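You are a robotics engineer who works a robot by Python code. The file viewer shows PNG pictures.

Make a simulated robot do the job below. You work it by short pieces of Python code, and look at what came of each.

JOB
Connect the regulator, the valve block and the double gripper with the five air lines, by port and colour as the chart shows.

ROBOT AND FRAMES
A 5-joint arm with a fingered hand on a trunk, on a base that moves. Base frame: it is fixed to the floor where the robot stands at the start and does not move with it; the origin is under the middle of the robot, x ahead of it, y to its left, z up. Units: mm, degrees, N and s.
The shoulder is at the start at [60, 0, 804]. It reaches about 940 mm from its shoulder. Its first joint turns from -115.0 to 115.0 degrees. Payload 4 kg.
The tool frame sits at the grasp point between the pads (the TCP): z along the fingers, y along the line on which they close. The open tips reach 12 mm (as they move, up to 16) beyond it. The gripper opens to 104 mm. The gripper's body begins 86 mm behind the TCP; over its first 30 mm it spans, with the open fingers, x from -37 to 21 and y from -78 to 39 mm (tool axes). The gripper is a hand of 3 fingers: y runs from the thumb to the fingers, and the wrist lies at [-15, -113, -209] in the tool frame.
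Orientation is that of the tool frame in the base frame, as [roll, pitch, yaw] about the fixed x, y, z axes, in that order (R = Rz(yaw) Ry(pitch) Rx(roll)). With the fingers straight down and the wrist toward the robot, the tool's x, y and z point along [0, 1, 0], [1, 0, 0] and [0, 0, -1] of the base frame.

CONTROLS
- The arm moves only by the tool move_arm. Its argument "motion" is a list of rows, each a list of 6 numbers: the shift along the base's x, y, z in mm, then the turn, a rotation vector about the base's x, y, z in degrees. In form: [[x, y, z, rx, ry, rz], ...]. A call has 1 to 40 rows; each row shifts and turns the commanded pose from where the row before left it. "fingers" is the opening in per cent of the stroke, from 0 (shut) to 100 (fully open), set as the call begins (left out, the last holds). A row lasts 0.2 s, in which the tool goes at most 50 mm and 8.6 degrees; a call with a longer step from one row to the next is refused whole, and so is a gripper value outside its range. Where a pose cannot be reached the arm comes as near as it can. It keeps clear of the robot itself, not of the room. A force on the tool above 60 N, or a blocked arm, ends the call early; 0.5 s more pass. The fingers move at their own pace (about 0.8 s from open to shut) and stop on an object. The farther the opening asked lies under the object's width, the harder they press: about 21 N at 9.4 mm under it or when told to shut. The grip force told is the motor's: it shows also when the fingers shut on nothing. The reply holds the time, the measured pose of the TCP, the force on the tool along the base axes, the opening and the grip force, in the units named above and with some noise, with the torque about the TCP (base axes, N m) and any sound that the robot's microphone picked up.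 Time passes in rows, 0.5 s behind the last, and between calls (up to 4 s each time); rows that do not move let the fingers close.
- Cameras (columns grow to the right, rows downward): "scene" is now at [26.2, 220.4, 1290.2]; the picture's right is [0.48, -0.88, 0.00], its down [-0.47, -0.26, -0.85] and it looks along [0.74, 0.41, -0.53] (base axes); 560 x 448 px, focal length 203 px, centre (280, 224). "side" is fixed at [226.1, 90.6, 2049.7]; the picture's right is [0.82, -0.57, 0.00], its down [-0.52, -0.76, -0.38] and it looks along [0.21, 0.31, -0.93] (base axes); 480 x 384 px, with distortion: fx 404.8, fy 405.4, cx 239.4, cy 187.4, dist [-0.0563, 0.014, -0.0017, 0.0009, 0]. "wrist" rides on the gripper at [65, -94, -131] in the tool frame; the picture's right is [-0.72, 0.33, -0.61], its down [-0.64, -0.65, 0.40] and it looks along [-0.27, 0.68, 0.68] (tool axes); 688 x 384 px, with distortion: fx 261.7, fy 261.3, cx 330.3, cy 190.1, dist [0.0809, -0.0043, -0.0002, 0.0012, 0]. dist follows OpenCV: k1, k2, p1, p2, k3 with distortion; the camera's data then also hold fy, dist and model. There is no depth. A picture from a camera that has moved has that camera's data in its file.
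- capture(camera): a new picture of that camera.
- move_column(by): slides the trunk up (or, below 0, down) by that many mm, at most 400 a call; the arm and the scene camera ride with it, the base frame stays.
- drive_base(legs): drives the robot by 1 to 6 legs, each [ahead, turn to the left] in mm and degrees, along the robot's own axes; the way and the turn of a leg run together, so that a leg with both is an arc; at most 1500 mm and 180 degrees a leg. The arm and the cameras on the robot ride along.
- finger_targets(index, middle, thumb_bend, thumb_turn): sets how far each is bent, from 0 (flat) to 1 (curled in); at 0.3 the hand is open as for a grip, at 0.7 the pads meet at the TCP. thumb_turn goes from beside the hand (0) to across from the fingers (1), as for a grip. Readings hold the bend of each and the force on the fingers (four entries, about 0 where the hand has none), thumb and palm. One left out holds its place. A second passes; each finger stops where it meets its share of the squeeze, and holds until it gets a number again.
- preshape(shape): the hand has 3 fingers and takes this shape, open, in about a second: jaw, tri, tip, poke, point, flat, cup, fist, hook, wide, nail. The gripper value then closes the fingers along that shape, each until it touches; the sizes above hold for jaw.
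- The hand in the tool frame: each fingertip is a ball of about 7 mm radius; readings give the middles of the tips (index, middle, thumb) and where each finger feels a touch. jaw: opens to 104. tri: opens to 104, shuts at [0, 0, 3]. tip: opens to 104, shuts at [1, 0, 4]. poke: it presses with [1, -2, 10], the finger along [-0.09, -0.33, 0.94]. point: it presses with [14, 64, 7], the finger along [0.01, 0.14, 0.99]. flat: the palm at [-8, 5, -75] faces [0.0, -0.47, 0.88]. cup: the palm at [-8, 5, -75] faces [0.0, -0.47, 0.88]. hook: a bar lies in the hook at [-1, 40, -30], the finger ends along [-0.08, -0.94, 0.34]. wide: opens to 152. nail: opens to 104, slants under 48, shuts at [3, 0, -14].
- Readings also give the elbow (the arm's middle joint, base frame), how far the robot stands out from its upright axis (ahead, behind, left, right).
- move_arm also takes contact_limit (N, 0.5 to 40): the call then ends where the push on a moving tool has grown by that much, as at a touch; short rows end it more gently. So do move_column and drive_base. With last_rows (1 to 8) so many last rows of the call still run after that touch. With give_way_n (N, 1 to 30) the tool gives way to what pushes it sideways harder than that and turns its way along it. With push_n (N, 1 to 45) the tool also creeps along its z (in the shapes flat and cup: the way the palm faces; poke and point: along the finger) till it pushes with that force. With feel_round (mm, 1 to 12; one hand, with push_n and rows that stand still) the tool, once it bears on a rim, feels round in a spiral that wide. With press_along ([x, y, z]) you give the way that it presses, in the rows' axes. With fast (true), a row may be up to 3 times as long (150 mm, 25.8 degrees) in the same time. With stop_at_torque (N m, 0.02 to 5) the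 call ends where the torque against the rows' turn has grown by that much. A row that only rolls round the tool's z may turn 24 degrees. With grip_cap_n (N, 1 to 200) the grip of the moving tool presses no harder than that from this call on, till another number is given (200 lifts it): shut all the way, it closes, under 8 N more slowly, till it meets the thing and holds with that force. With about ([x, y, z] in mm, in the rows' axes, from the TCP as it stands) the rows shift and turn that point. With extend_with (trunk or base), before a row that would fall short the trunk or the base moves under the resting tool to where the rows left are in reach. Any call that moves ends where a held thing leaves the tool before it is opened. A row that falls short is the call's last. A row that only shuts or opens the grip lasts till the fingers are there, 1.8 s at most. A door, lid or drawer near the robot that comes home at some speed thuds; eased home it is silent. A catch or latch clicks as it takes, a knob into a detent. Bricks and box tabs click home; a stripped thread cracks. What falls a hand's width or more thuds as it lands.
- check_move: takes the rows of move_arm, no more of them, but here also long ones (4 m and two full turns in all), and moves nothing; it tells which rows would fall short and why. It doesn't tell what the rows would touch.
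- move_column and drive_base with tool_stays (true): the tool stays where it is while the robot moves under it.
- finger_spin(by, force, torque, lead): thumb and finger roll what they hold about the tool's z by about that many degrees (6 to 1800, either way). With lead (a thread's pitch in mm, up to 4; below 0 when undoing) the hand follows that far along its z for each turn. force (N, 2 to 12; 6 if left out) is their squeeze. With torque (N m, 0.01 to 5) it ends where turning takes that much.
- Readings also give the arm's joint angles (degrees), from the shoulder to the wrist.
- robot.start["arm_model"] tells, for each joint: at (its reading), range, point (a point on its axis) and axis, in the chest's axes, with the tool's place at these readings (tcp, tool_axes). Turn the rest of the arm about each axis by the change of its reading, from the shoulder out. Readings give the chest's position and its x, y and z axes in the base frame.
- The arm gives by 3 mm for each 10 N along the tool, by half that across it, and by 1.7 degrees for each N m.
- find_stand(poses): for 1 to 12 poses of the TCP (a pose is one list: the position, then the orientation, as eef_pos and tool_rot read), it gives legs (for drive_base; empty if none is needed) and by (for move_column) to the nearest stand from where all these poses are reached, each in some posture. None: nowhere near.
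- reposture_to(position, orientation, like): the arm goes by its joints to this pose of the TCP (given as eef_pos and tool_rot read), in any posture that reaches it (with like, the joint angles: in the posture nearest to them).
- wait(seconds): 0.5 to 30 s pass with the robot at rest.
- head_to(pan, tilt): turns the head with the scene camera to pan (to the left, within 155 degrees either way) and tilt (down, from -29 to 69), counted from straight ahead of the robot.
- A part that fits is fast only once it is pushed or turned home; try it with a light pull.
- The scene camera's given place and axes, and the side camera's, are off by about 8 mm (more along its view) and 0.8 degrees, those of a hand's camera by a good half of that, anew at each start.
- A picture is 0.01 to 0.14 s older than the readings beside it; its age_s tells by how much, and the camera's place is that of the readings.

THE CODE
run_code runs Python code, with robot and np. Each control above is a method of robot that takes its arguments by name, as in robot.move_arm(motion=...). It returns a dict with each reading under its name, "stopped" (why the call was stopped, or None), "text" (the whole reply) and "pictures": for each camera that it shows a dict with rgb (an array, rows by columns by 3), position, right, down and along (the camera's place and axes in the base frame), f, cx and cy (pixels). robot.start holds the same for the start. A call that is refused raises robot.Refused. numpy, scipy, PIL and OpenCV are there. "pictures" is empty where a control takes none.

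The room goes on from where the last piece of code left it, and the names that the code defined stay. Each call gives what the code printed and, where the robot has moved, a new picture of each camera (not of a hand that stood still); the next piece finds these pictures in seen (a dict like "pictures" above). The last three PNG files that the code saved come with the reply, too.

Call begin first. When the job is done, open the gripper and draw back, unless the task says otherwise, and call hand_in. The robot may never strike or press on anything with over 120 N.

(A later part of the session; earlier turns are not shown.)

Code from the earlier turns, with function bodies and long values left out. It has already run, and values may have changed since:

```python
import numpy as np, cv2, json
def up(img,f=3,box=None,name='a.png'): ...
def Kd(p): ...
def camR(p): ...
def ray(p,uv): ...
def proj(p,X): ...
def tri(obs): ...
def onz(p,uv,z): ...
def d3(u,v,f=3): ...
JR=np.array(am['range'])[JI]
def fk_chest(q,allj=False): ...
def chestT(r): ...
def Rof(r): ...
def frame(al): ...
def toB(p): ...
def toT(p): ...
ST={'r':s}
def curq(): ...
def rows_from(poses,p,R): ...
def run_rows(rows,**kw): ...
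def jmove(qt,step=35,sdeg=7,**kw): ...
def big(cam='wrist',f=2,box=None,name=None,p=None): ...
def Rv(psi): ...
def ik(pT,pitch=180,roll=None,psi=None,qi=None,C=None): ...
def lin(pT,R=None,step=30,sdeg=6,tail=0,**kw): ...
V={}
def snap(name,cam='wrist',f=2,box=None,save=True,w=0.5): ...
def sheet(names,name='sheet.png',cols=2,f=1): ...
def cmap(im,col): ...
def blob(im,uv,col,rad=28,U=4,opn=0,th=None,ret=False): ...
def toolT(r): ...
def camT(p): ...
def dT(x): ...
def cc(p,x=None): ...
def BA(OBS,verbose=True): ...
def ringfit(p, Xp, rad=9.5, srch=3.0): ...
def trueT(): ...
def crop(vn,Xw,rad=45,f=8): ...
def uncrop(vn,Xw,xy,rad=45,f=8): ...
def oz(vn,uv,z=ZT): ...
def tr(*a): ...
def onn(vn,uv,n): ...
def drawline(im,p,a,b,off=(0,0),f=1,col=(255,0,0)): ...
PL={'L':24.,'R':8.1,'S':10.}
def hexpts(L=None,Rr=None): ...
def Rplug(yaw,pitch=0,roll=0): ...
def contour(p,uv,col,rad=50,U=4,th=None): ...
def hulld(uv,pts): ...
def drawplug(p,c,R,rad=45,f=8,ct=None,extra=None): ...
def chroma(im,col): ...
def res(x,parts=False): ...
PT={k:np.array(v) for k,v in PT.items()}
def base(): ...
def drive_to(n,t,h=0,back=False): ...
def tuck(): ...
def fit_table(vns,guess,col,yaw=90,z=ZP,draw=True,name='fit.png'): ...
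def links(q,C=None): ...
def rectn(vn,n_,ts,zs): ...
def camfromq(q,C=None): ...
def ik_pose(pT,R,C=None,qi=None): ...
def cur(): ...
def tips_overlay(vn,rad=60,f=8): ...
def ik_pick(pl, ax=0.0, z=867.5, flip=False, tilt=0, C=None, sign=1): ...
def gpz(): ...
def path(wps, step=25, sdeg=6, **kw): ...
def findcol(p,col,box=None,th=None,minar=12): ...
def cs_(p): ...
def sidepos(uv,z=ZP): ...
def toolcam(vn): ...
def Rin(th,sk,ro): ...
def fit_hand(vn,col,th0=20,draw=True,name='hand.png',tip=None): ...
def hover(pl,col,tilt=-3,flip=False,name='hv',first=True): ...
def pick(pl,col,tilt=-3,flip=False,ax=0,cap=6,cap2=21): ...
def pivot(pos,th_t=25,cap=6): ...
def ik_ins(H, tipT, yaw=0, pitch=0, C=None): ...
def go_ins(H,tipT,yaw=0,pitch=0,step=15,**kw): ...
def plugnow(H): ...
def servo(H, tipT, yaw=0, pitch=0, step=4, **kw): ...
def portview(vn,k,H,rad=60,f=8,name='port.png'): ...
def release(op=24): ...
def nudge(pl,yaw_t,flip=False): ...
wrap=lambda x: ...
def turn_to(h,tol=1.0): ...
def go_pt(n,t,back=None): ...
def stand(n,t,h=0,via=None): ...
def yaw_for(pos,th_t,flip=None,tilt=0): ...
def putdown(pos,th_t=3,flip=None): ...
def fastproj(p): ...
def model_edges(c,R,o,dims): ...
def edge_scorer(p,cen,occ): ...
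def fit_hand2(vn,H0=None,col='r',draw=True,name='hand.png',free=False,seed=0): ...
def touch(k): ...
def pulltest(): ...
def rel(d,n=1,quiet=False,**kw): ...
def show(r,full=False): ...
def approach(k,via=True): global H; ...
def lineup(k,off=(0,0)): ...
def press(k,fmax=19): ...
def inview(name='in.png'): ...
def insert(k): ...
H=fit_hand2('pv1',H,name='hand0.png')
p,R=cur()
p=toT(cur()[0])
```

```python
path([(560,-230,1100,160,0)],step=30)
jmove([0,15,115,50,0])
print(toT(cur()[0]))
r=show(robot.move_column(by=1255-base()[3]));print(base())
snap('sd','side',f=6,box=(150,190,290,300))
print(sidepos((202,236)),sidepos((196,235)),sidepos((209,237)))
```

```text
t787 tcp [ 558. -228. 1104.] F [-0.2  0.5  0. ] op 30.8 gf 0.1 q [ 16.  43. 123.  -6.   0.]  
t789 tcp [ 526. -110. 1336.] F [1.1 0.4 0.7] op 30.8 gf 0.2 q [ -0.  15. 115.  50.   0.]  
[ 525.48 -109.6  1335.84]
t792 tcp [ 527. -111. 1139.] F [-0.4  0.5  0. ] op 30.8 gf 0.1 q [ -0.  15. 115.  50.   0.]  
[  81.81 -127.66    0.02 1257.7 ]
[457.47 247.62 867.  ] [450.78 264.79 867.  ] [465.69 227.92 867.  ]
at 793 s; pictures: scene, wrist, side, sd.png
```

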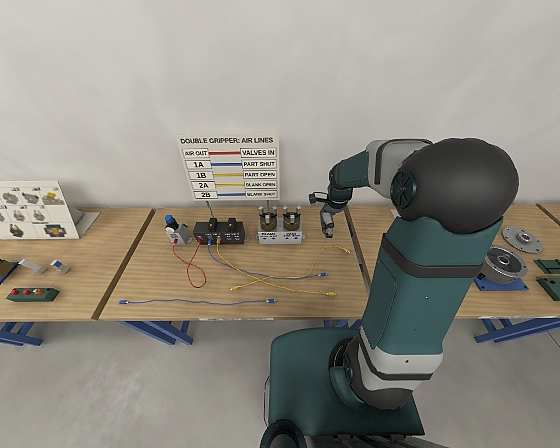

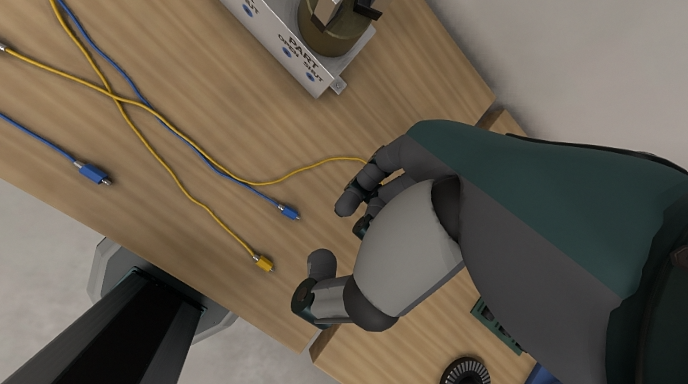

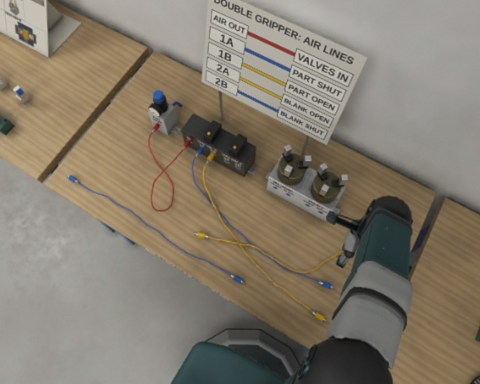

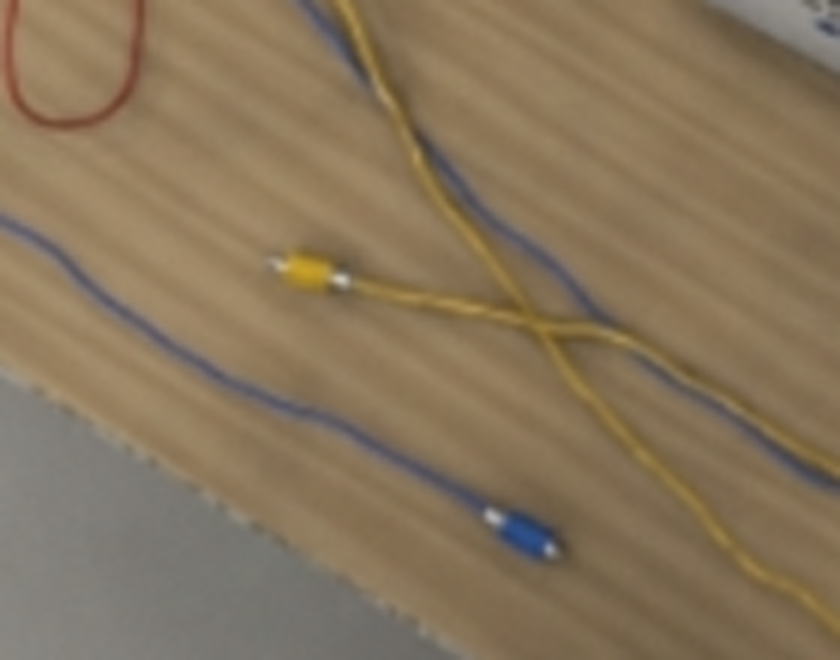

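```python
b=base();print(H['x'])
for bn,bt in [(20,60),(20,90),(20,120),(40,90),(60,100)]:
    d=np.array([b[0]-bn,b[1]-bt])
    q,th,e,T=ik_pick([458+d[0],250+d[1],110],tilt=-3)
    out=[]
    for g in (75,0):
        q2,e2,T2=ik_ins(H,PT['2A']+[d[0]-g+10,d[1],0],0,0);out.append((q2.round(0),round(float(e2),2)))
    print(bn,bt,'pick',q.round(0),round(th,1),np.abs(e).max().round(1),out)
```

```text
[  6.39  -2.52 -14.66  20.83  -0.64  37.39]
20 60 pick [-24.  55. 128. -37.   5.] 2.8 0.0 [(array([-24.,  55., 101.,   6., 129.]), 0.0), (array([-21.,  62.,  84.,  17., 125.]), 0.0)]
20 90 pick [-20.  55. 130. -39.   1.] 0.3 0.0 [(array([-21.,  54., 104.,   5., 125.]), 0.0), (array([-18.,  61.,  87.,  16., 123.]), 0.0)]
20 120 pick [-17.  54. 132. -40.  -4.] -2.3 0.0 [(array([-18.,  53., 106.,   4., 122.]), 0.0), (array([-16.,  60.,  89.,  15., 120.]), 0.0)]
40 90 pick [-21.  55. 133. -42.   2.] 1.0 0.0 [(array([-22.,  53., 108.,   2., 126.]), 0.0), (array([-19.,  59.,  91.,  13., 123.]), 0.0)]
60 100 pick [-21.  55. 136. -45.   1.] 0.8 0.0 [(array([-22.,  51., 112.,  -1., 126.]), 0.0), (array([-19.,  57.,  97.,  10., 123.]), 0.0)]
at 793 s; pictures: none, as the robot has not moved
```

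```python
stand(20,80)
show(robot.move_arm(motion=[[0]*6],fingers=26))
pl=hover(np.array([458,250,110.]),'y')
```

```text
base [  18.36   83.89    0.49 1257.2 ]
t803 tcp [ 464.  104. 1138.] F [ 0.1 -0.4  0.5] op 28.4 gf 0.0 q [ -0.  16. 115.  50.   0.]  
plan q [-20.62  54.5  129.45 -37.96   1.33] theta 0.7 err 0.0
t806 tcp [465. 227. 935.] F [ 0.9 -0.1  0.6] op 28.4 gf 0.0 q [-18.  39. 137. -30.   2.]  
t808 tcp [469. 230. 886.] F [-0.1  0.6 -0.7] op 28.4 gf 0.0 q [-18.  48. 132. -34.   1.]  
plug [456.11 251.76 107.53] med res 0.53
at 808 s; pictures: scene, wrist, side, fit.png
```

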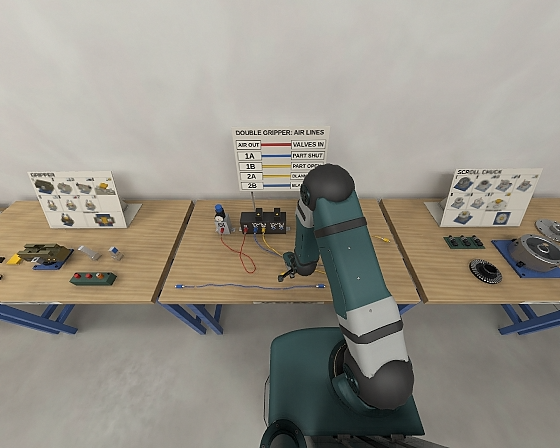

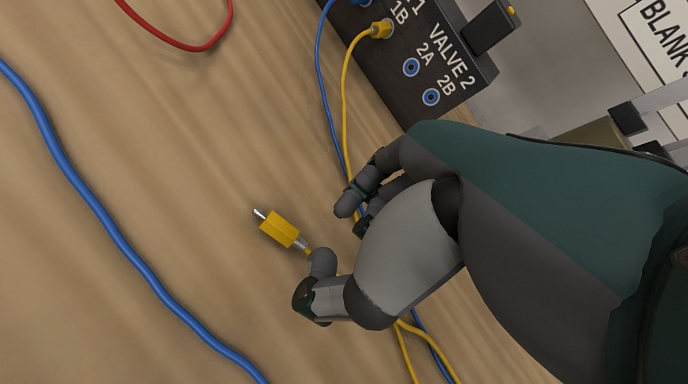

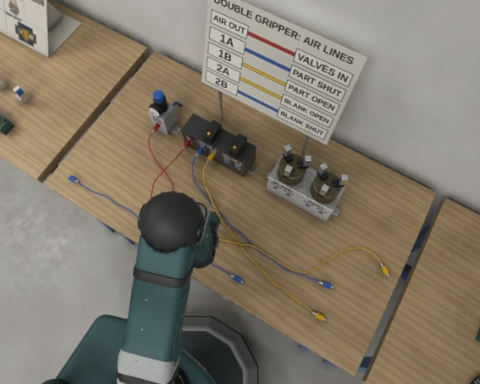

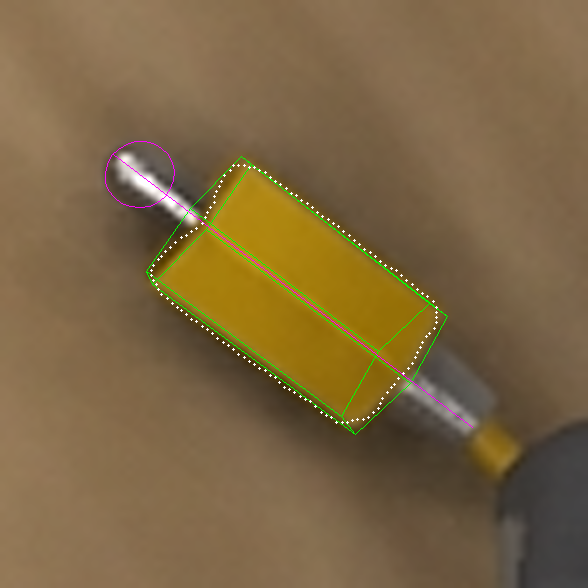

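```python
ok=pick(pl,'y',ax=1.5);print(ok)
H=fit_hand('pk2','y',th0=2,draw=False);H['x'][3:6]=[2,-3,42];H=fit_hand2('pk2',H)
```

```text
theta 2.4 err 0.0
t810 tcp [460. 248. 873.] F [-0.4 -0.   0.4] op 28.4 gf 0.1 q [-20.  51. 131. -37.   4.]  
t811 tcp [457. 248. 864.] F [-1.1 -0.2 -0.2] op 28.4 gf 0.1 q [-20.  53. 131. -38.   4.]  
t814 tcp [457. 247. 854.] F [1.2 0.4 1.8] op 27.6 gf 0.1 q [-20.  55. 130. -39.   4.] stopped in row 10: the force on the tool changed by as much as was ask touch: [[5.1, 19.5, -7.5], -, -]
touch at [456.02 249.34 867.55] xy err [-0.54 -0.99]
t816 tcp [455. 248. 854.] F [-0.4 -0.4  3.4] op 10.1 gf 5.3 q [-20.  55. 130. -39.   4.]  touch: [[4.4, 7.7, -12.8], -, [3.3, -9.0, -12.6]]
[455.51 248.11 868.36]
t817 tcp [456. 248. 860.] F [-0.5 -0.4 -0.4] op 10.1 gf 6.1 q [-20.  53. 131. -38.   4.]  touch: [[2.5, 7.3, -14.7], -, [2.4, -8.9, -13.7]]
t817 tcp [456. 248. 860.] F [ 0.1 -0.4  0.3] op 8.1 gf 21.0 q [-20.  53. 131. -38.   4.]  touch: [[2.3, 5.2, -14.0], -, [3.2, -8.8, -13.9]]
t818 tcp [456. 248. 883.] F [ 0.7 -0.8 -0.4] op 8.1 gf 21.1 q [-20.  49. 133. -36.   4.]  touch: [[1.7, 5.4, -13.7], -, [2.1, -9.2, -14.6]]
[19.2, 0.0, 0.0, 0.0, 19.2, 0.0]
True
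in hand: c [ 3.15  0.27 -9.66] theta 11.6 skew 5.6 roll 51 tip [24.01  2.34 -5.37] cost 8.79
pk2 c [  5.07  -2.24 -13.41] theta 4.7 skew -1.3 roll 46 tip [ 26.39  -2.72 -11.65] score 0.404 []
at 819 s; pictures: scene, wrist, side, tips.png, hand.png
```

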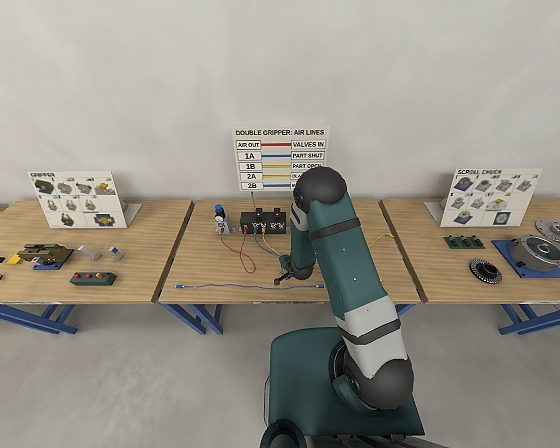

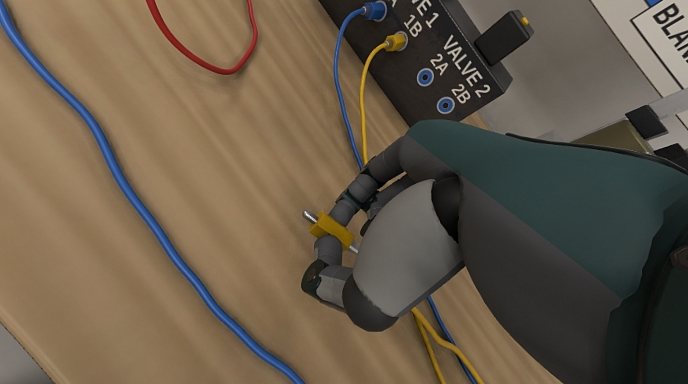

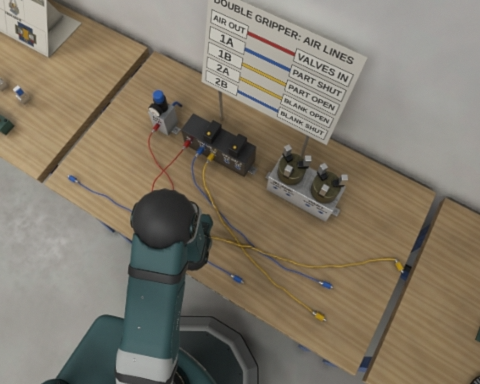

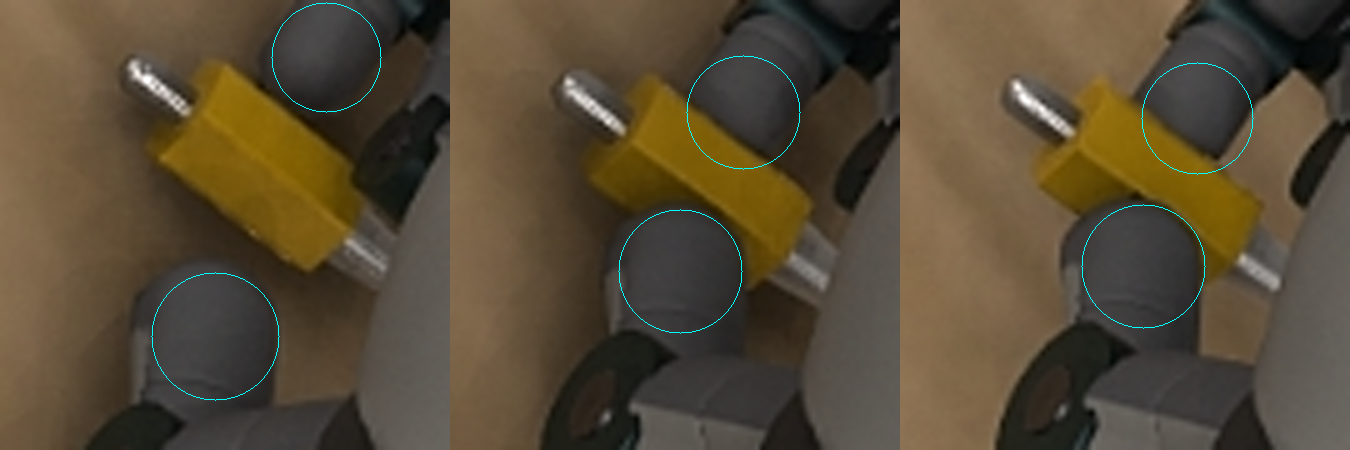

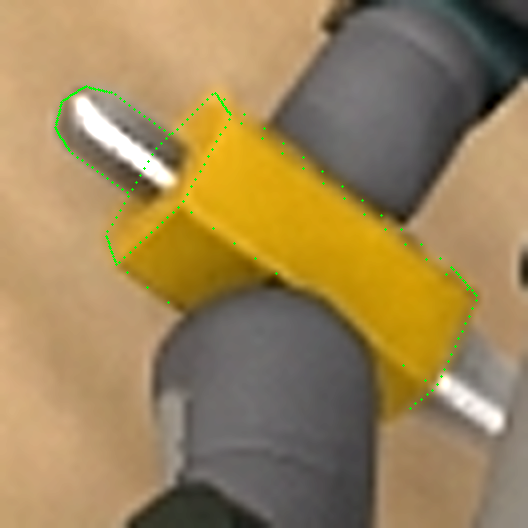

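```python
q=curq();path([(478,315,900,q[1]+q[2]+q[3],q[4])],step=12,contact_limit=4)
snap('sd','side',f=3,box=(100,100,480,384))
```

```text
t822 tcp [478. 313. 899.] F [-0.8  0.9 -0.2] op 7.8 gf 21.1 q [-27.  48. 125. -27.   4.]  touch: [[2.6, 5.5, -13.5], -, [3.2, -9.3, -14.3]]
at 823 s; pictures: scene, wrist, side, sd.png
```

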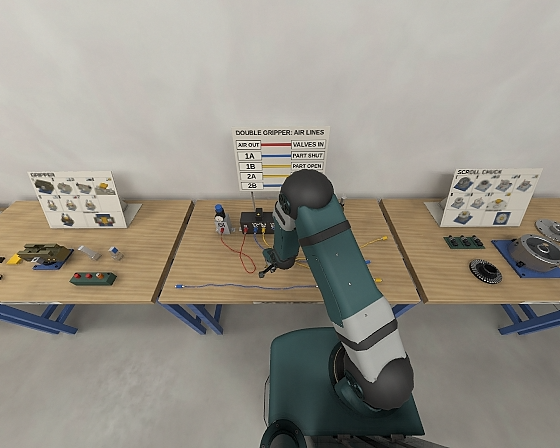

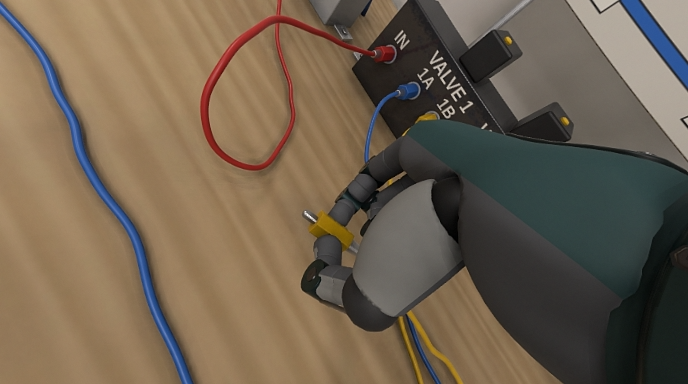

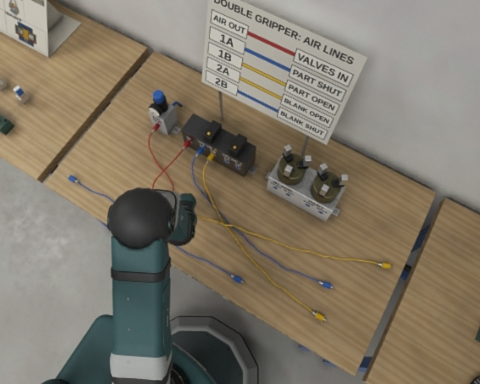

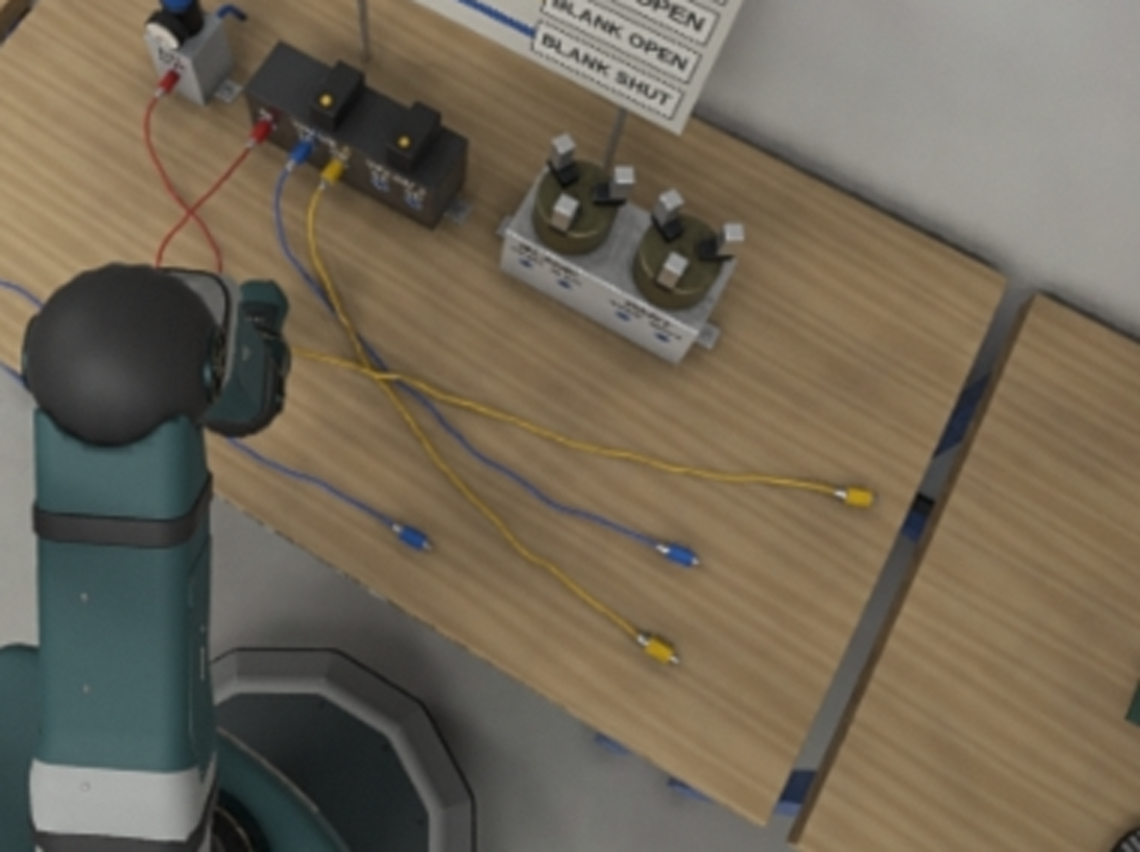

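```python
pivot([478,318],th_t=29,cap=5)
H=fit_hand('pv1','y',th0=18,draw=False);H['x'][3:6]=[19,-4,36];H=fit_hand2('pv1',H)
```

```text
yaw [83.55] [-25.89  61.84 125.8  -53.33  42.65] 28.999999999959687 [-0. -0.  0.  0. -0.]
t825 tcp [480. 323. 880.] F [ 0.1 -0.2  0. ] op 7.7 gf 21.2 q [-26.  57. 129. -52.  42.]  touch: [[3.5, 5.3, -13.7], -, [3.1, -9.2, -13.7]]
t826 tcp [478. 320. 865.] F [-0.1 -0.7  0.5] op 7.7 gf 21.4 q [-26.  60. 127. -52.  43.]  touch: [[3.0, 4.8, -12.5], -, [2.8, -8.9, -14.2]]
t829 tcp [480. 320. 855.] F [-0.2  0.3  1.8] op 7.2 gf 4.7 q [-26.  62. 126. -53.  43.] stopped in row 13: the force on the tool changed by as much as was ask touch: [[4.0, 5.6, -12.8], -, [3.1, -9.9, -13.2]]
[479.03 315.57 867.18]
t830 tcp [480. 320. 855.] F [ 0.9 -0.6  1.9] op 5.6 gf 21.3 q [-26.  62. 126. -53.  43.]  touch: [[3.8, 4.7, -14.9], -, [2.5, -9.2, -13.8]]
t832 tcp [479. 321. 889.] F [ 0.2 -0.2  0.2] op 5.1 gf 21.4 q [-26.  55. 130. -50.  43.]  touch: [[3.7, 4.9, -14.4], -, [3.2, -8.0, -14.6]]
[18.4, 0.0, 0.0, 0.0, 19.5, 0.1]
in hand: c [  4.1   -2.18 -12.27] theta 25.2 skew -1.5 roll 30 tip [23.46 -2.74 -3.17] cost 11.23
pv1 c [  5.66  -2.24 -14.41] theta 23.3 skew -3.8 roll 34 tip [25.27 -3.67 -5.96] score 0.417 []
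at 832 s; pictures: scene, wrist, side, hand.png
```

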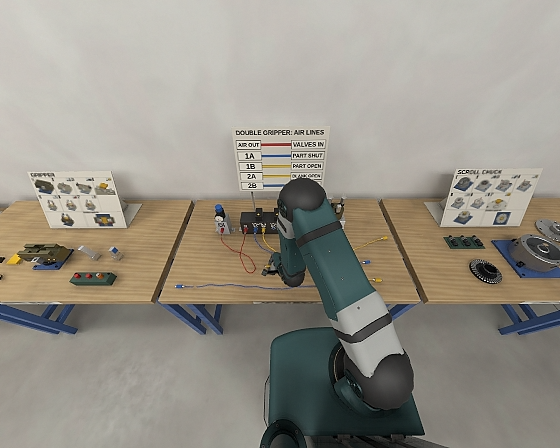

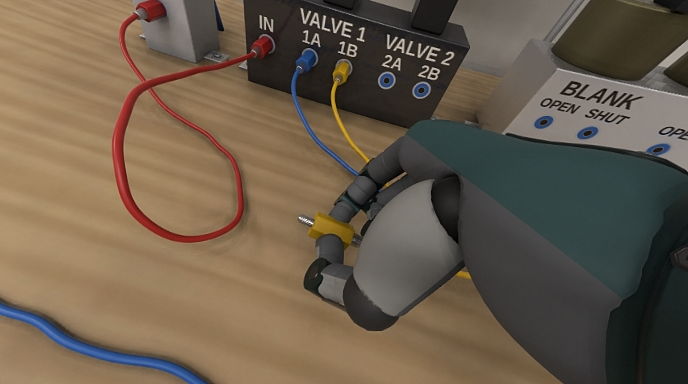

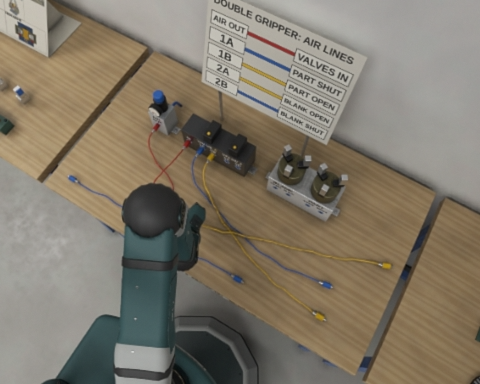

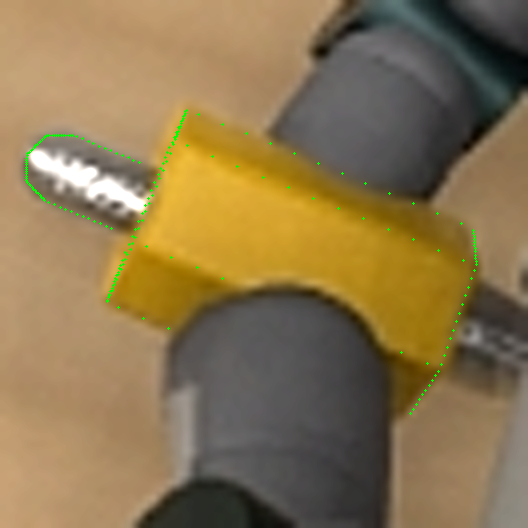

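```python
path([(520,310,950,145,65)],step=15,contact_limit=4)
approach('2A')
```

```text
t836 tcp [518. 310. 948.] F [ 0.2  0.4 -0.5] op 5.0 gf 20.9 q [-22.  42. 127. -24.  65.]  touch: [[3.3, 4.9, -13.6], -, [4.8, -8.9, -14.8]]
t839 tcp [594. 312. 916.] F [-0.3 -0.3  0.1] op 4.3 gf 20.9 q [-22.  51. 106.   6. 131.]  touch: [[3.7, 5.3, -13.9], -, [3.9, -7.5, -14.9]]
t842 tcp [636. 313. 900.] F [ 0.   0.1 -0.3] op 4.8 gf 20.8 q [-20.  57.  96.  10. 129.]  touch: [[4.3, 4.9, -13.6], -, [2.4, -7.9, -14.7]]
j0 c [  5.58  -2.51 -14.49] theta 19.0 skew -9.4 roll 33 tip [25.54 -6.   -7.6 ] score 0.447 []
(array([654.48, 302.49, 915.19]), array([ 0.69, -7.06]))
t844 tcp [645. 311. 896.] F [ 0.4  0.1 -0.1] op 4.8 gf 21.4 q [-20.  60.  87.  24. 129.]  touch: [[3.5, 4.6, -14.7], -, [2.7, -8.9, -15.0]]
  tip [668.57 303.14 907.88] [0.44 0.09]
j1 c [  6.59  -3.1  -15.19] theta 23.3 skew -3.7 roll 33 tip [26.21 -4.47 -6.75] score 0.490 []
(array([669.18, 302.3 , 906.4 ]), array([-0.8 ,  7.06]))
at 844 s; pictures: scene, wrist, side, hand.png, port.png
```

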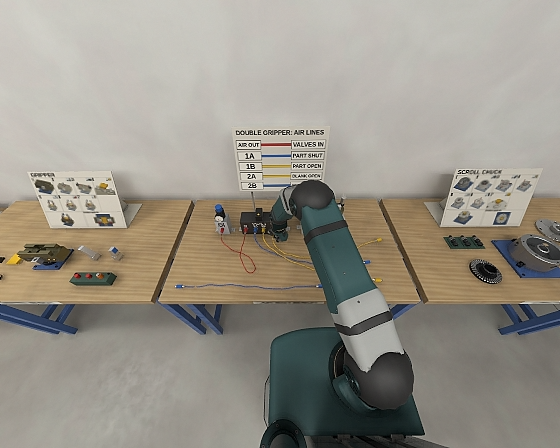

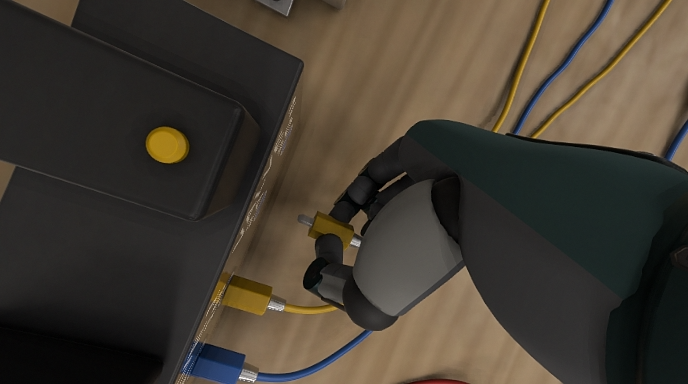

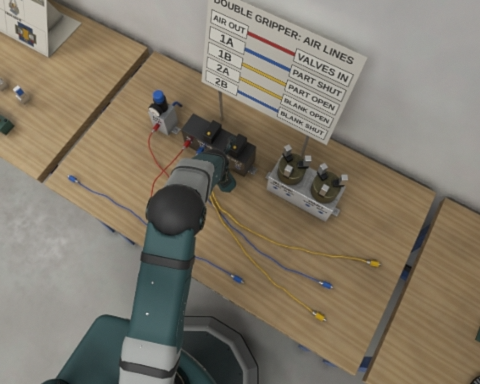

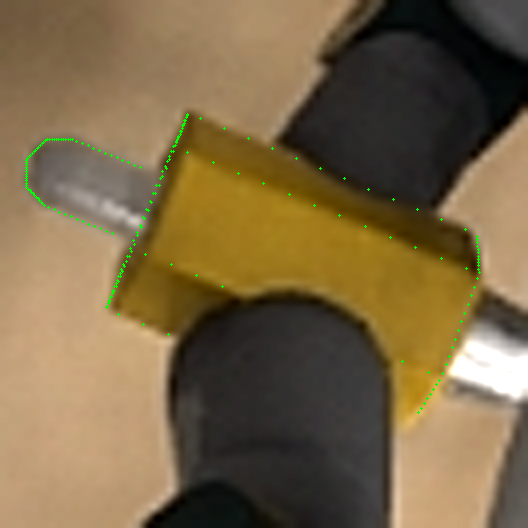

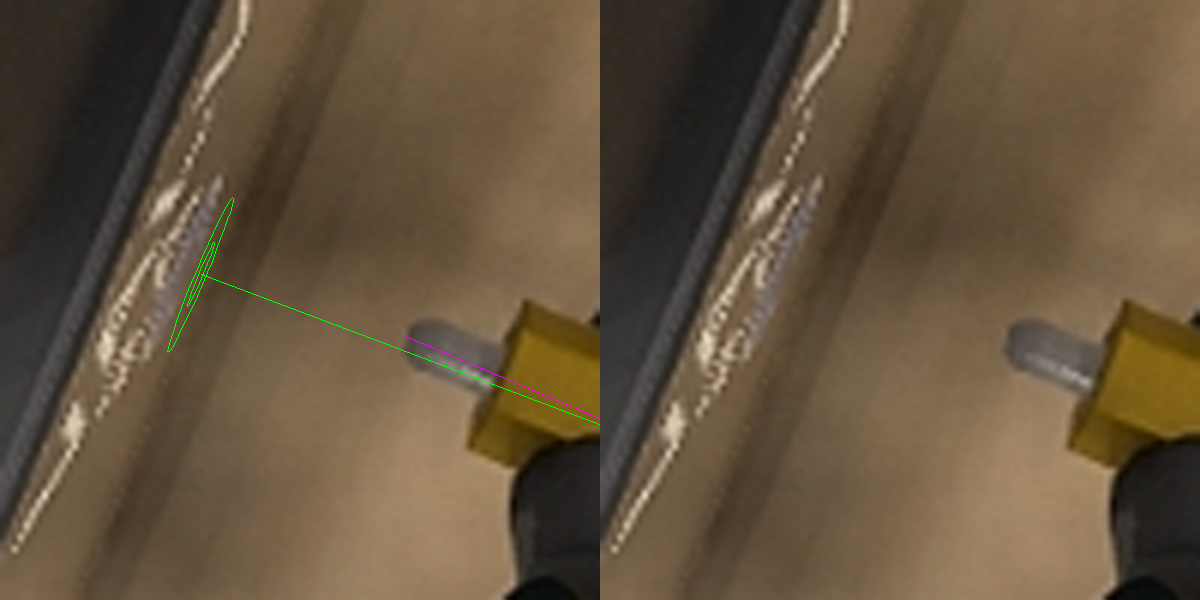

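```python
def setH(x):
    x=np.array(x,float);R=Rin(*x[3:6]);return {'c':x[:3],'a':R[:,0],'tip':x[:3]+R[:,0]*(PL['L']/2+PL['S']),'x':x}
H=setH([6.0,-2.6,-14.7,23.3,-3.8,33])
servo(H,PT['2A']-[22,0,0],contact_limit=3)
snap('j2',save=False)
Hs=[fit_hand2('j2',H,seed=s_,draw=False) for s_ in (0,1,2)]
H=setH(np.median([h['x'] for h in Hs],0));print(plugnow(H));portview('j2','2A',H,rad=50,f=6)
```

```text
t846 tcp [646. 313. 899.] F [ 0.5 -0.3 -0.4] op 4.8 gf 21.0 q [-20.  58.  94.  12. 129.]  touch: [[3.9, 4.5, -14.3], -, [3.0, -7.9, -15.1]]
  tip [666.5  302.83 910.56] [-0.28  0.03]
j2 c [  6.66  -3.05 -15.17] theta 23.5 skew -3.5 roll 33 tip [26.25 -4.34 -6.65] score 0.464 []
j2 c [  6.66  -3.05 -15.16] theta 23.5 skew -3.4 roll 33 tip [26.25 -4.34 -6.64] score 0.464 []
j2 c [  6.67  -3.07 -15.19] theta 23.5 skew -3.4 roll 33 tip [26.25 -4.36 -6.66] score 0.464 []
(array([667.11, 302.5 , 911.3 ]), array([-0.4 ,  0.44]))
at 847 s; pictures: scene, wrist, side, port.png
```

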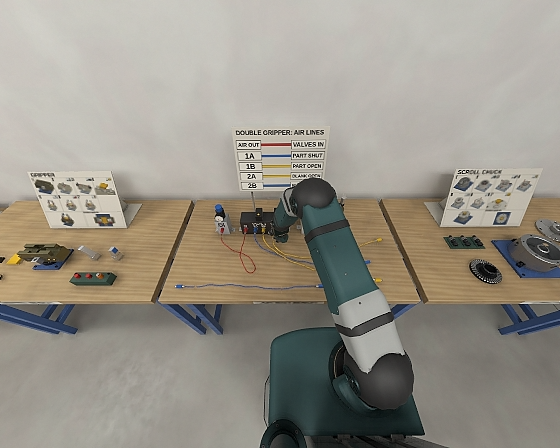

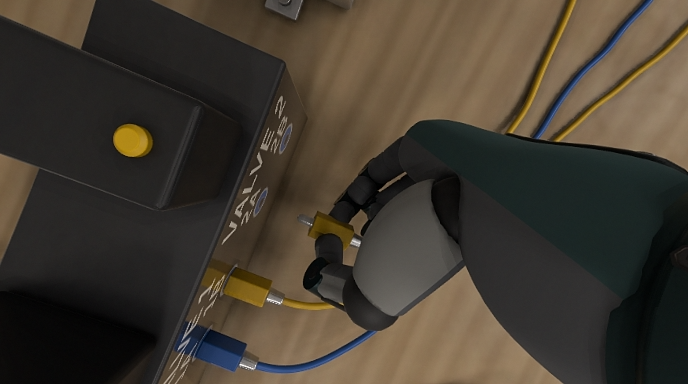

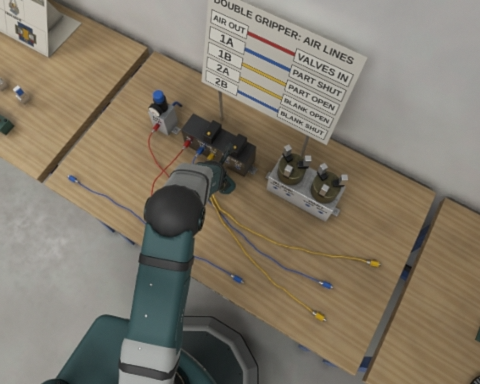

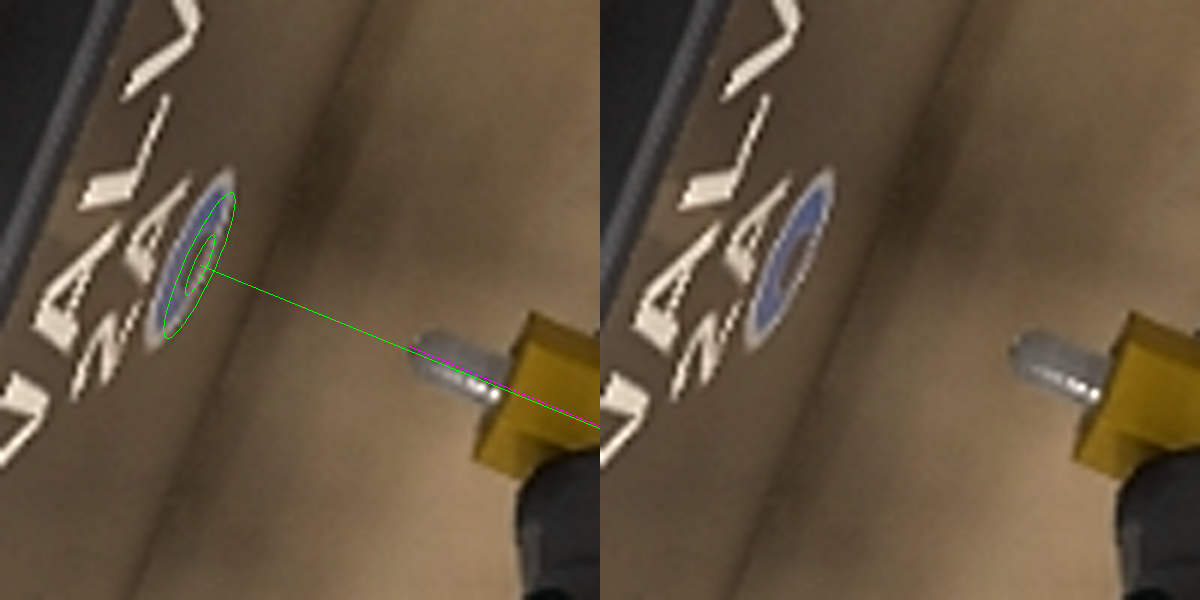

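```python
ok=insert('2A');print(ok)
```

```text
rel [ 8.   0.4 -0.7] tip [675.78 302.62 911.92] F [-0.68  0.2  -1.1 ] gf 21.1  []
  rel [ 5.3  0.3 -1.1] tip [680.76 301.99 909.66] F [-0.15  0.4   0.8 ] gf 21.3  []
  rel [5.3 0.7 0.4] tip [686.66 303.09 910.64] F [-0.99  0.24 -0.3 ] gf 20.8  []
  rel [10  0  0] tip [692.28 304.19 910.68] F [-0.44  1.19  0.3 ] gf 21.2 STOP []
depth 3.1752299444095797 lateral [1.19 0.38]
  rel [3. 0. 0.] tip [693.19 302.9  911.4 ] F [-5.66  2.05 -0.9 ] gf 21.0  []
  rel [3. 1. 0.] tip [695.11 302.43 910.35] F [-8.05  2.59 -1.1 ] gf 21.1  []
  rel [3.  1.3 0. ] tip [696.85 303.53 909.44] F [-11.67   1.18  -2.  ] gf 20.7  []
  rel [ 1.5  0.  -1. ] tip [697.72 303.13 908.07] F [-15.29   2.4    1.4 ] gf 21.0  []
  rel [1.5 1.2 0.7] tip [699.55 304.86 907.37] F [-12.8   -1.28   0.4 ] gf 21.1  []
  rel [ 1.5 -0.6  0. ] tip [700.85 304.67 908.84] F [-13.16   2.74   1.3 ] gf 21.1  ['heard: snap']
snapped True
  rel [1.5 0.  0. ] tip [702.43 304.18 910.48] F [-16.97   1.63  -0.1 ] gf 20.7  []
  rel [-3  0  0] tip [702.98 304.78 908.99] F [-9.42 -0.63  1.2 ] gf 21.1  []
  rel [-3  0  0] tip [701.22 304.49 910.45] F [-4.53  0.21 -0.8 ] gf 21.5  []
  rel [-3  0  0] tip [699.62 304.93 910.62] F [ 1.64 -0.97 -1.3 ] gf 20.9  []
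  rel [-1.5  0.   0. ] tip [699.31 304.89 910.73] F [ 4.11 -2.55 -0.3 ] gf 20.6  []
HOLDS
  rel [3.5 0.  0. ] tip [699.81 305.1  910.8 ] F [-1.49 -2.29  0.4 ] gf 21.5  []
True
at 863 s; pictures: scene, wrist, side, in.png
```

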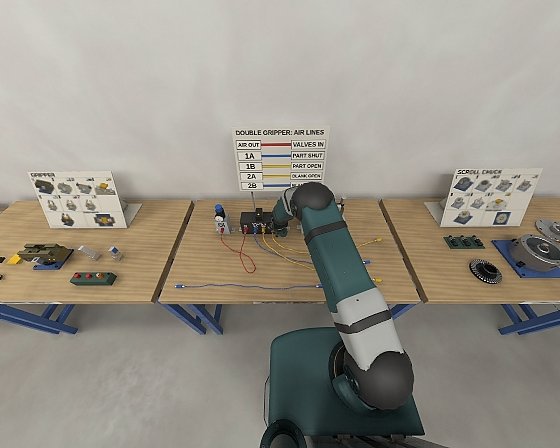

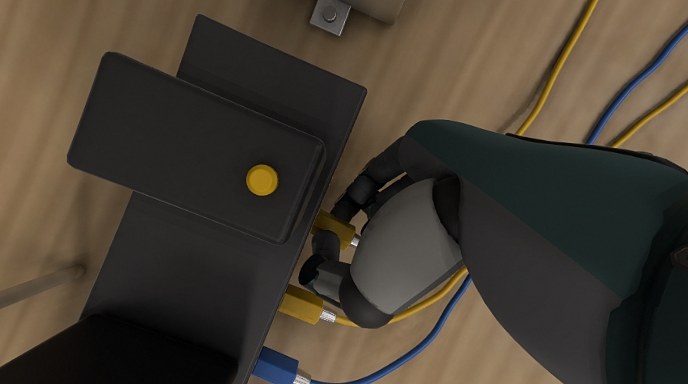

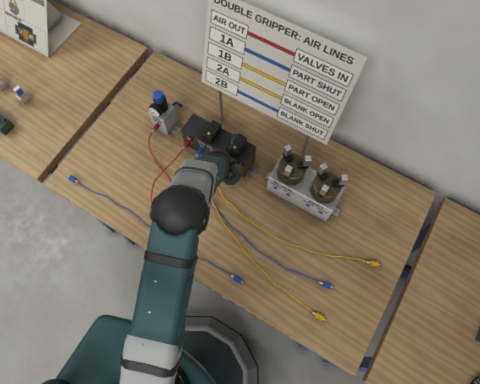

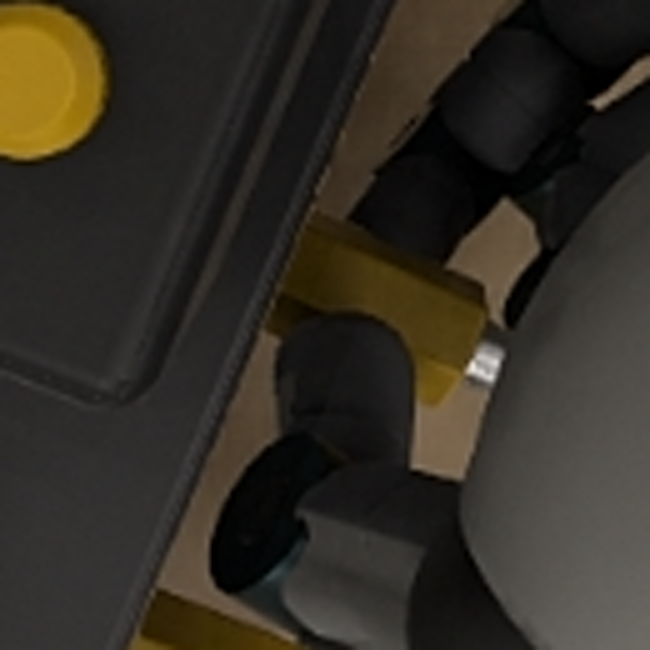

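```python
release(22)
path([(590,300,1020,160,20)])
jmove([0,15,115,50,0])
snap('sd','side',f=3,box=(40,80,440,380))
```

```text
t865 tcp [680. 315. 900.] F [-1.6 -2.   2.1] op 23.1 gf 0.2 q [-19.  61.  85.  17. 128.]  touch: [-, [-6.6, 4.5, -25.0], -]
t867 tcp [665. 297. 916.] F [-0.1 -0.7 -0.3] op 23.3 gf 0.1 q [-18.  56.  92.  15. 127.]  
t868 tcp [614. 296. 957.] F [0.4 0.4 0.3] op 23.3 gf 0.1 q [-19.  46. 105.  12. 127.]  
t872 tcp [ 588.  300. 1017.] F [-0.8 -1.2 -0.1] op 22.8 gf 0.1 q [-20.  39. 101.  20.  20.]  
t875 tcp [ 462.  102. 1139.] F [0.  0.5 0. ] op 22.8 gf 0.1 q [  0.  15. 115.  50.   0.]
at 875 s; pictures: scene, wrist, side, sd.png
```

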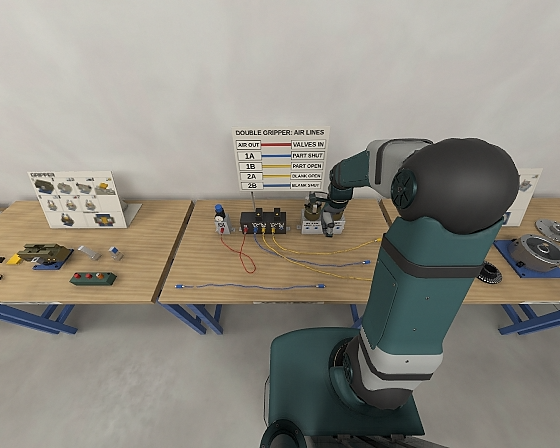

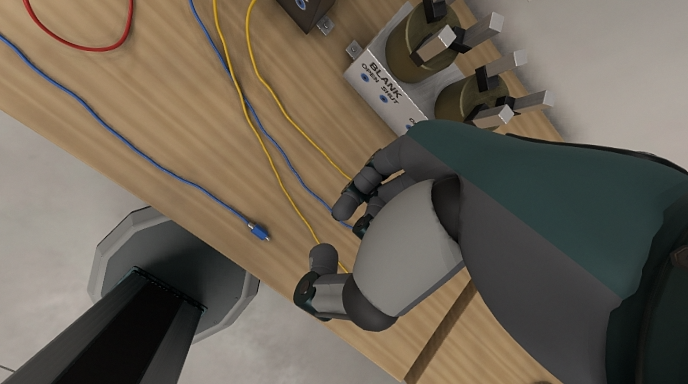

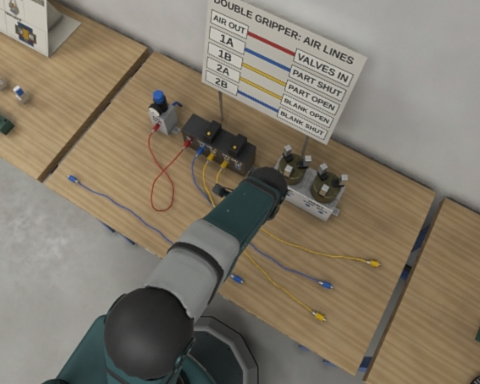

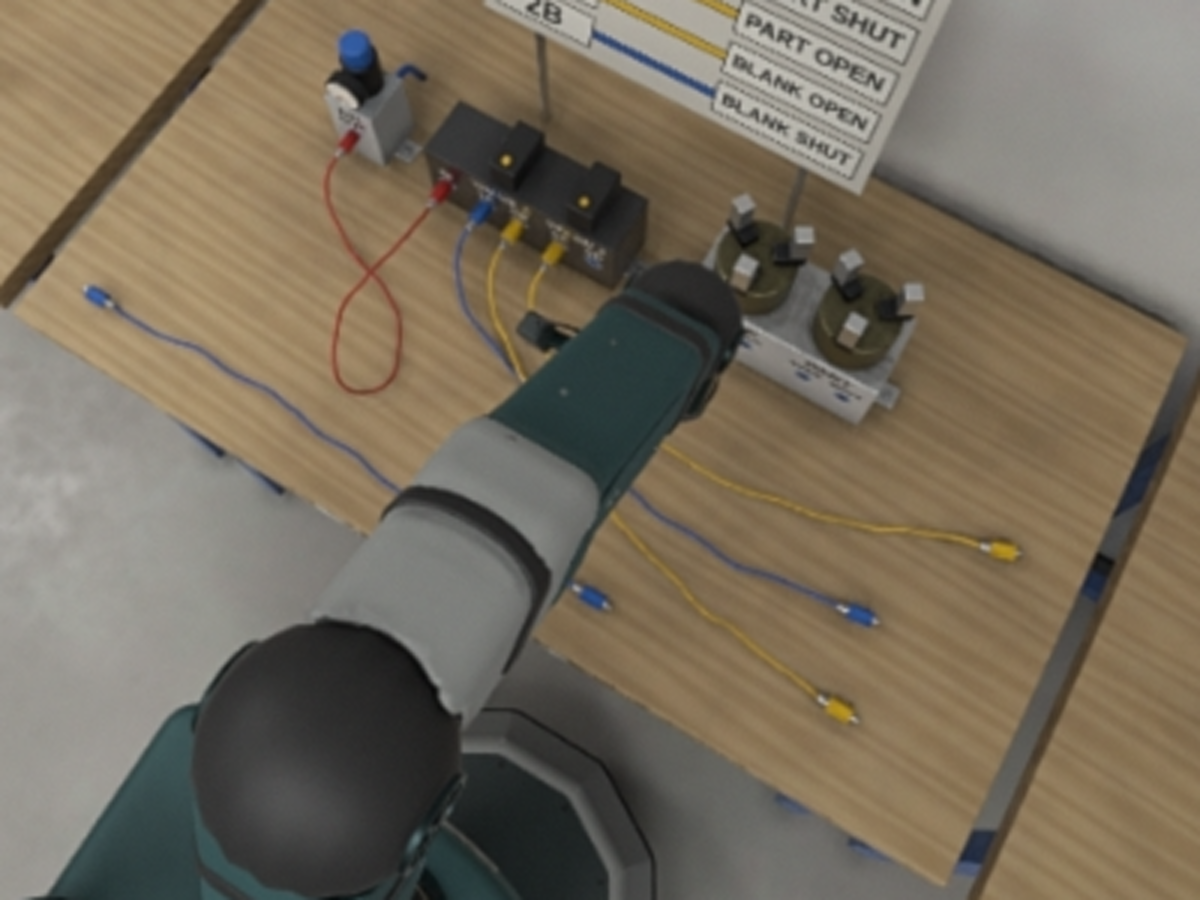

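```python
def sideplug(uv,col,rad=9):
    # centre and heading of a lying plug from the side camera (colour blob)
    im=V['sd']['rgb'].astype(float);u,v=map(int,uv);b=im[v-rad:v+rad+1,u-rad:u+rad+1]
    w=(b[...,2]-b[...,0]-25) if col=='b' else (b[...,0]-b[...,2]-105)
    w=np.clip(w,0,None);vv,uu=np.mgrid[v-rad:v+rad+1,u-rad:u+rad+1];P=np.array([sidepos((a,c))[:2] for a,c in zip(uu.ravel(),vv.ravel())]);w=w.ravel()**2
    m=(P*w[:,None]).sum(0)/w.sum();Cv=((P-m).T*w)@(P-m)/w.sum();e=np.linalg.eigh(Cv)[1][:,1]
    return np.r_[m,np.degrees(np.arctan2(e[1],e[0]))]
for uv,c in [((373,263),'y'),((319,316),'y'),((326,285),'b'),((238,279),'b'),((72,179),'b')]: print(c,sideplug(uv,c))
b=base();print(links(curq()))
y2R=sideplug((373,263),'y')
for bn,bt in [(50,-200),(50,-270),(50,-340),(90,-130)]:
  for dz in (0,80):
    d=np.array([b[0]-bn,b[1]-bt])
    q,th,e,T=ik_pick([y2R[0]+d[0],y2R[1]+d[1],-76],tilt=-3,flip=True,z=867.5-dz)
    print(bn,bt,dz,'pick',q.round(0),round(th,1),np.abs(e).max().round(1),{k:(v-np.r_[d,-dz]).round(0) for k,v in links(q).items() if k in('el','wr','cam')})
print(JR)
```

```text
y [ 647.32 -233.5   108.56]
y [ 430.   -161.51   91.2 ]
b [ 519.37 -138.38   98.99]
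b [402.33  91.86  91.32]
b [401.01 708.4   86.89]
{'sh': array([  78.72,   84.5 , 1259.09]), 'el': array([ 204.41,   85.4 , 1576.53]), 'wr': array([ 499.29,   87.59, 1376.16]), 'cam': array([ 467.07,  168.02, 1302.23]), 'tcp': array([ 463.48,  102.43, 1140.91])}
50 -200 0 pick [  3.  84.  44.  88. 159.] -12.3 0.0 {'el': array([ 451., -217., 1256.]), 'wr': array([ 753., -232., 1067.]), 'cam': array([ 754., -296.,  973.])}
50 -200 80 pick [  3. 107.  12.  97. 159.] -12.3 0.4 {'el': array([ 424., -216., 1206.]), 'wr': array([ 752., -232., 1067.]), 'cam': array([ 753., -296.,  973.])}
50 -270 0 pick [ -5.  83.  46.  85. 169.] -6.3 0.0 {'el': array([ 450., -239., 1263.]), 'wr': array([ 748., -212., 1069.]), 'cam': array([ 751., -285.,  981.])}
50 -270 80 pick [ -5. 101.  23.  90. 169.] -6.3 0.0 {'el': array([ 434., -241., 1236.]), 'wr': array([ 748., -212., 1069.]), 'cam': array([ 751., -285.,  981.])}
50 -340 0 pick [-11.  86.  41.  88. 172.] -4.7 20.1 {'el': array([ 444., -272., 1248.]), 'wr': array([ 746., -211., 1069.]), 'cam': array([ 755., -286.,  983.])}
50 -340 80 pick [-11. 106.  12.  95. 172.] -4.7 20.1 {'el': array([ 419., -277., 1208.]), 'wr': array([ 741., -212., 1071.]), 'cam': array([ 751., -287.,  986.])}
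90 -130 0 pick [ 12.  80.  54.  85. 147.] -19.9 0.0 {'el': array([ 484., -199., 1281.]), 'wr': array([ 759., -257., 1062.]), 'cam': array([ 757., -308.,  961.])}
90 -130 80 pick [ 12.  95.  38.  86. 147.] -19.9 0.0 {'el': array([ 478., -198., 1274.]), 'wr': array([ 759., -257., 1062.]), 'cam': array([ 757., -308.,  961.])}
[[-112.  112.]
 [ -18.  155.]
 [   2.  147.]
 [-115.  115.]
 [-172.  172.]]
at 875 s; pictures: none, as the robot has not moved
```

```python
stand(50,-315,via=15)
pl=np.array([647,-233.5,-71.4])
q,th,e,T=ik_pick(pl,tilt=-3,flip=True);print(q,th,e,links(q))
show(robot.move_arm(motion=[[0]*6],fingers=26))
snap('wr',f=2)
```

```text
base [  50.23 -307.25    0.05 1258.2 ]
[ -9.    83.76  44.18  86.56 168.02] -6.801295525196482 [0. 0. 0. 0. 0.] {'sh': array([ 110.24, -307.31, 1258.22]), 'el': array([ 447.4 , -253.67, 1257.46]), 'wr': array([ 745.96, -206.04, 1068.53]), 'cam': array([ 754.62, -277.79,  980.54]), 'tcp': array([ 645.85, -229.35,  853.4 ])}
t888 tcp [ 493. -291. 1139.] F [0.4 0.5 0.7] op 27.0 gf 0.0 q [  0.  16. 115.  50.   0.]
at 889 s; pictures: scene, wrist, side, wr.png
```

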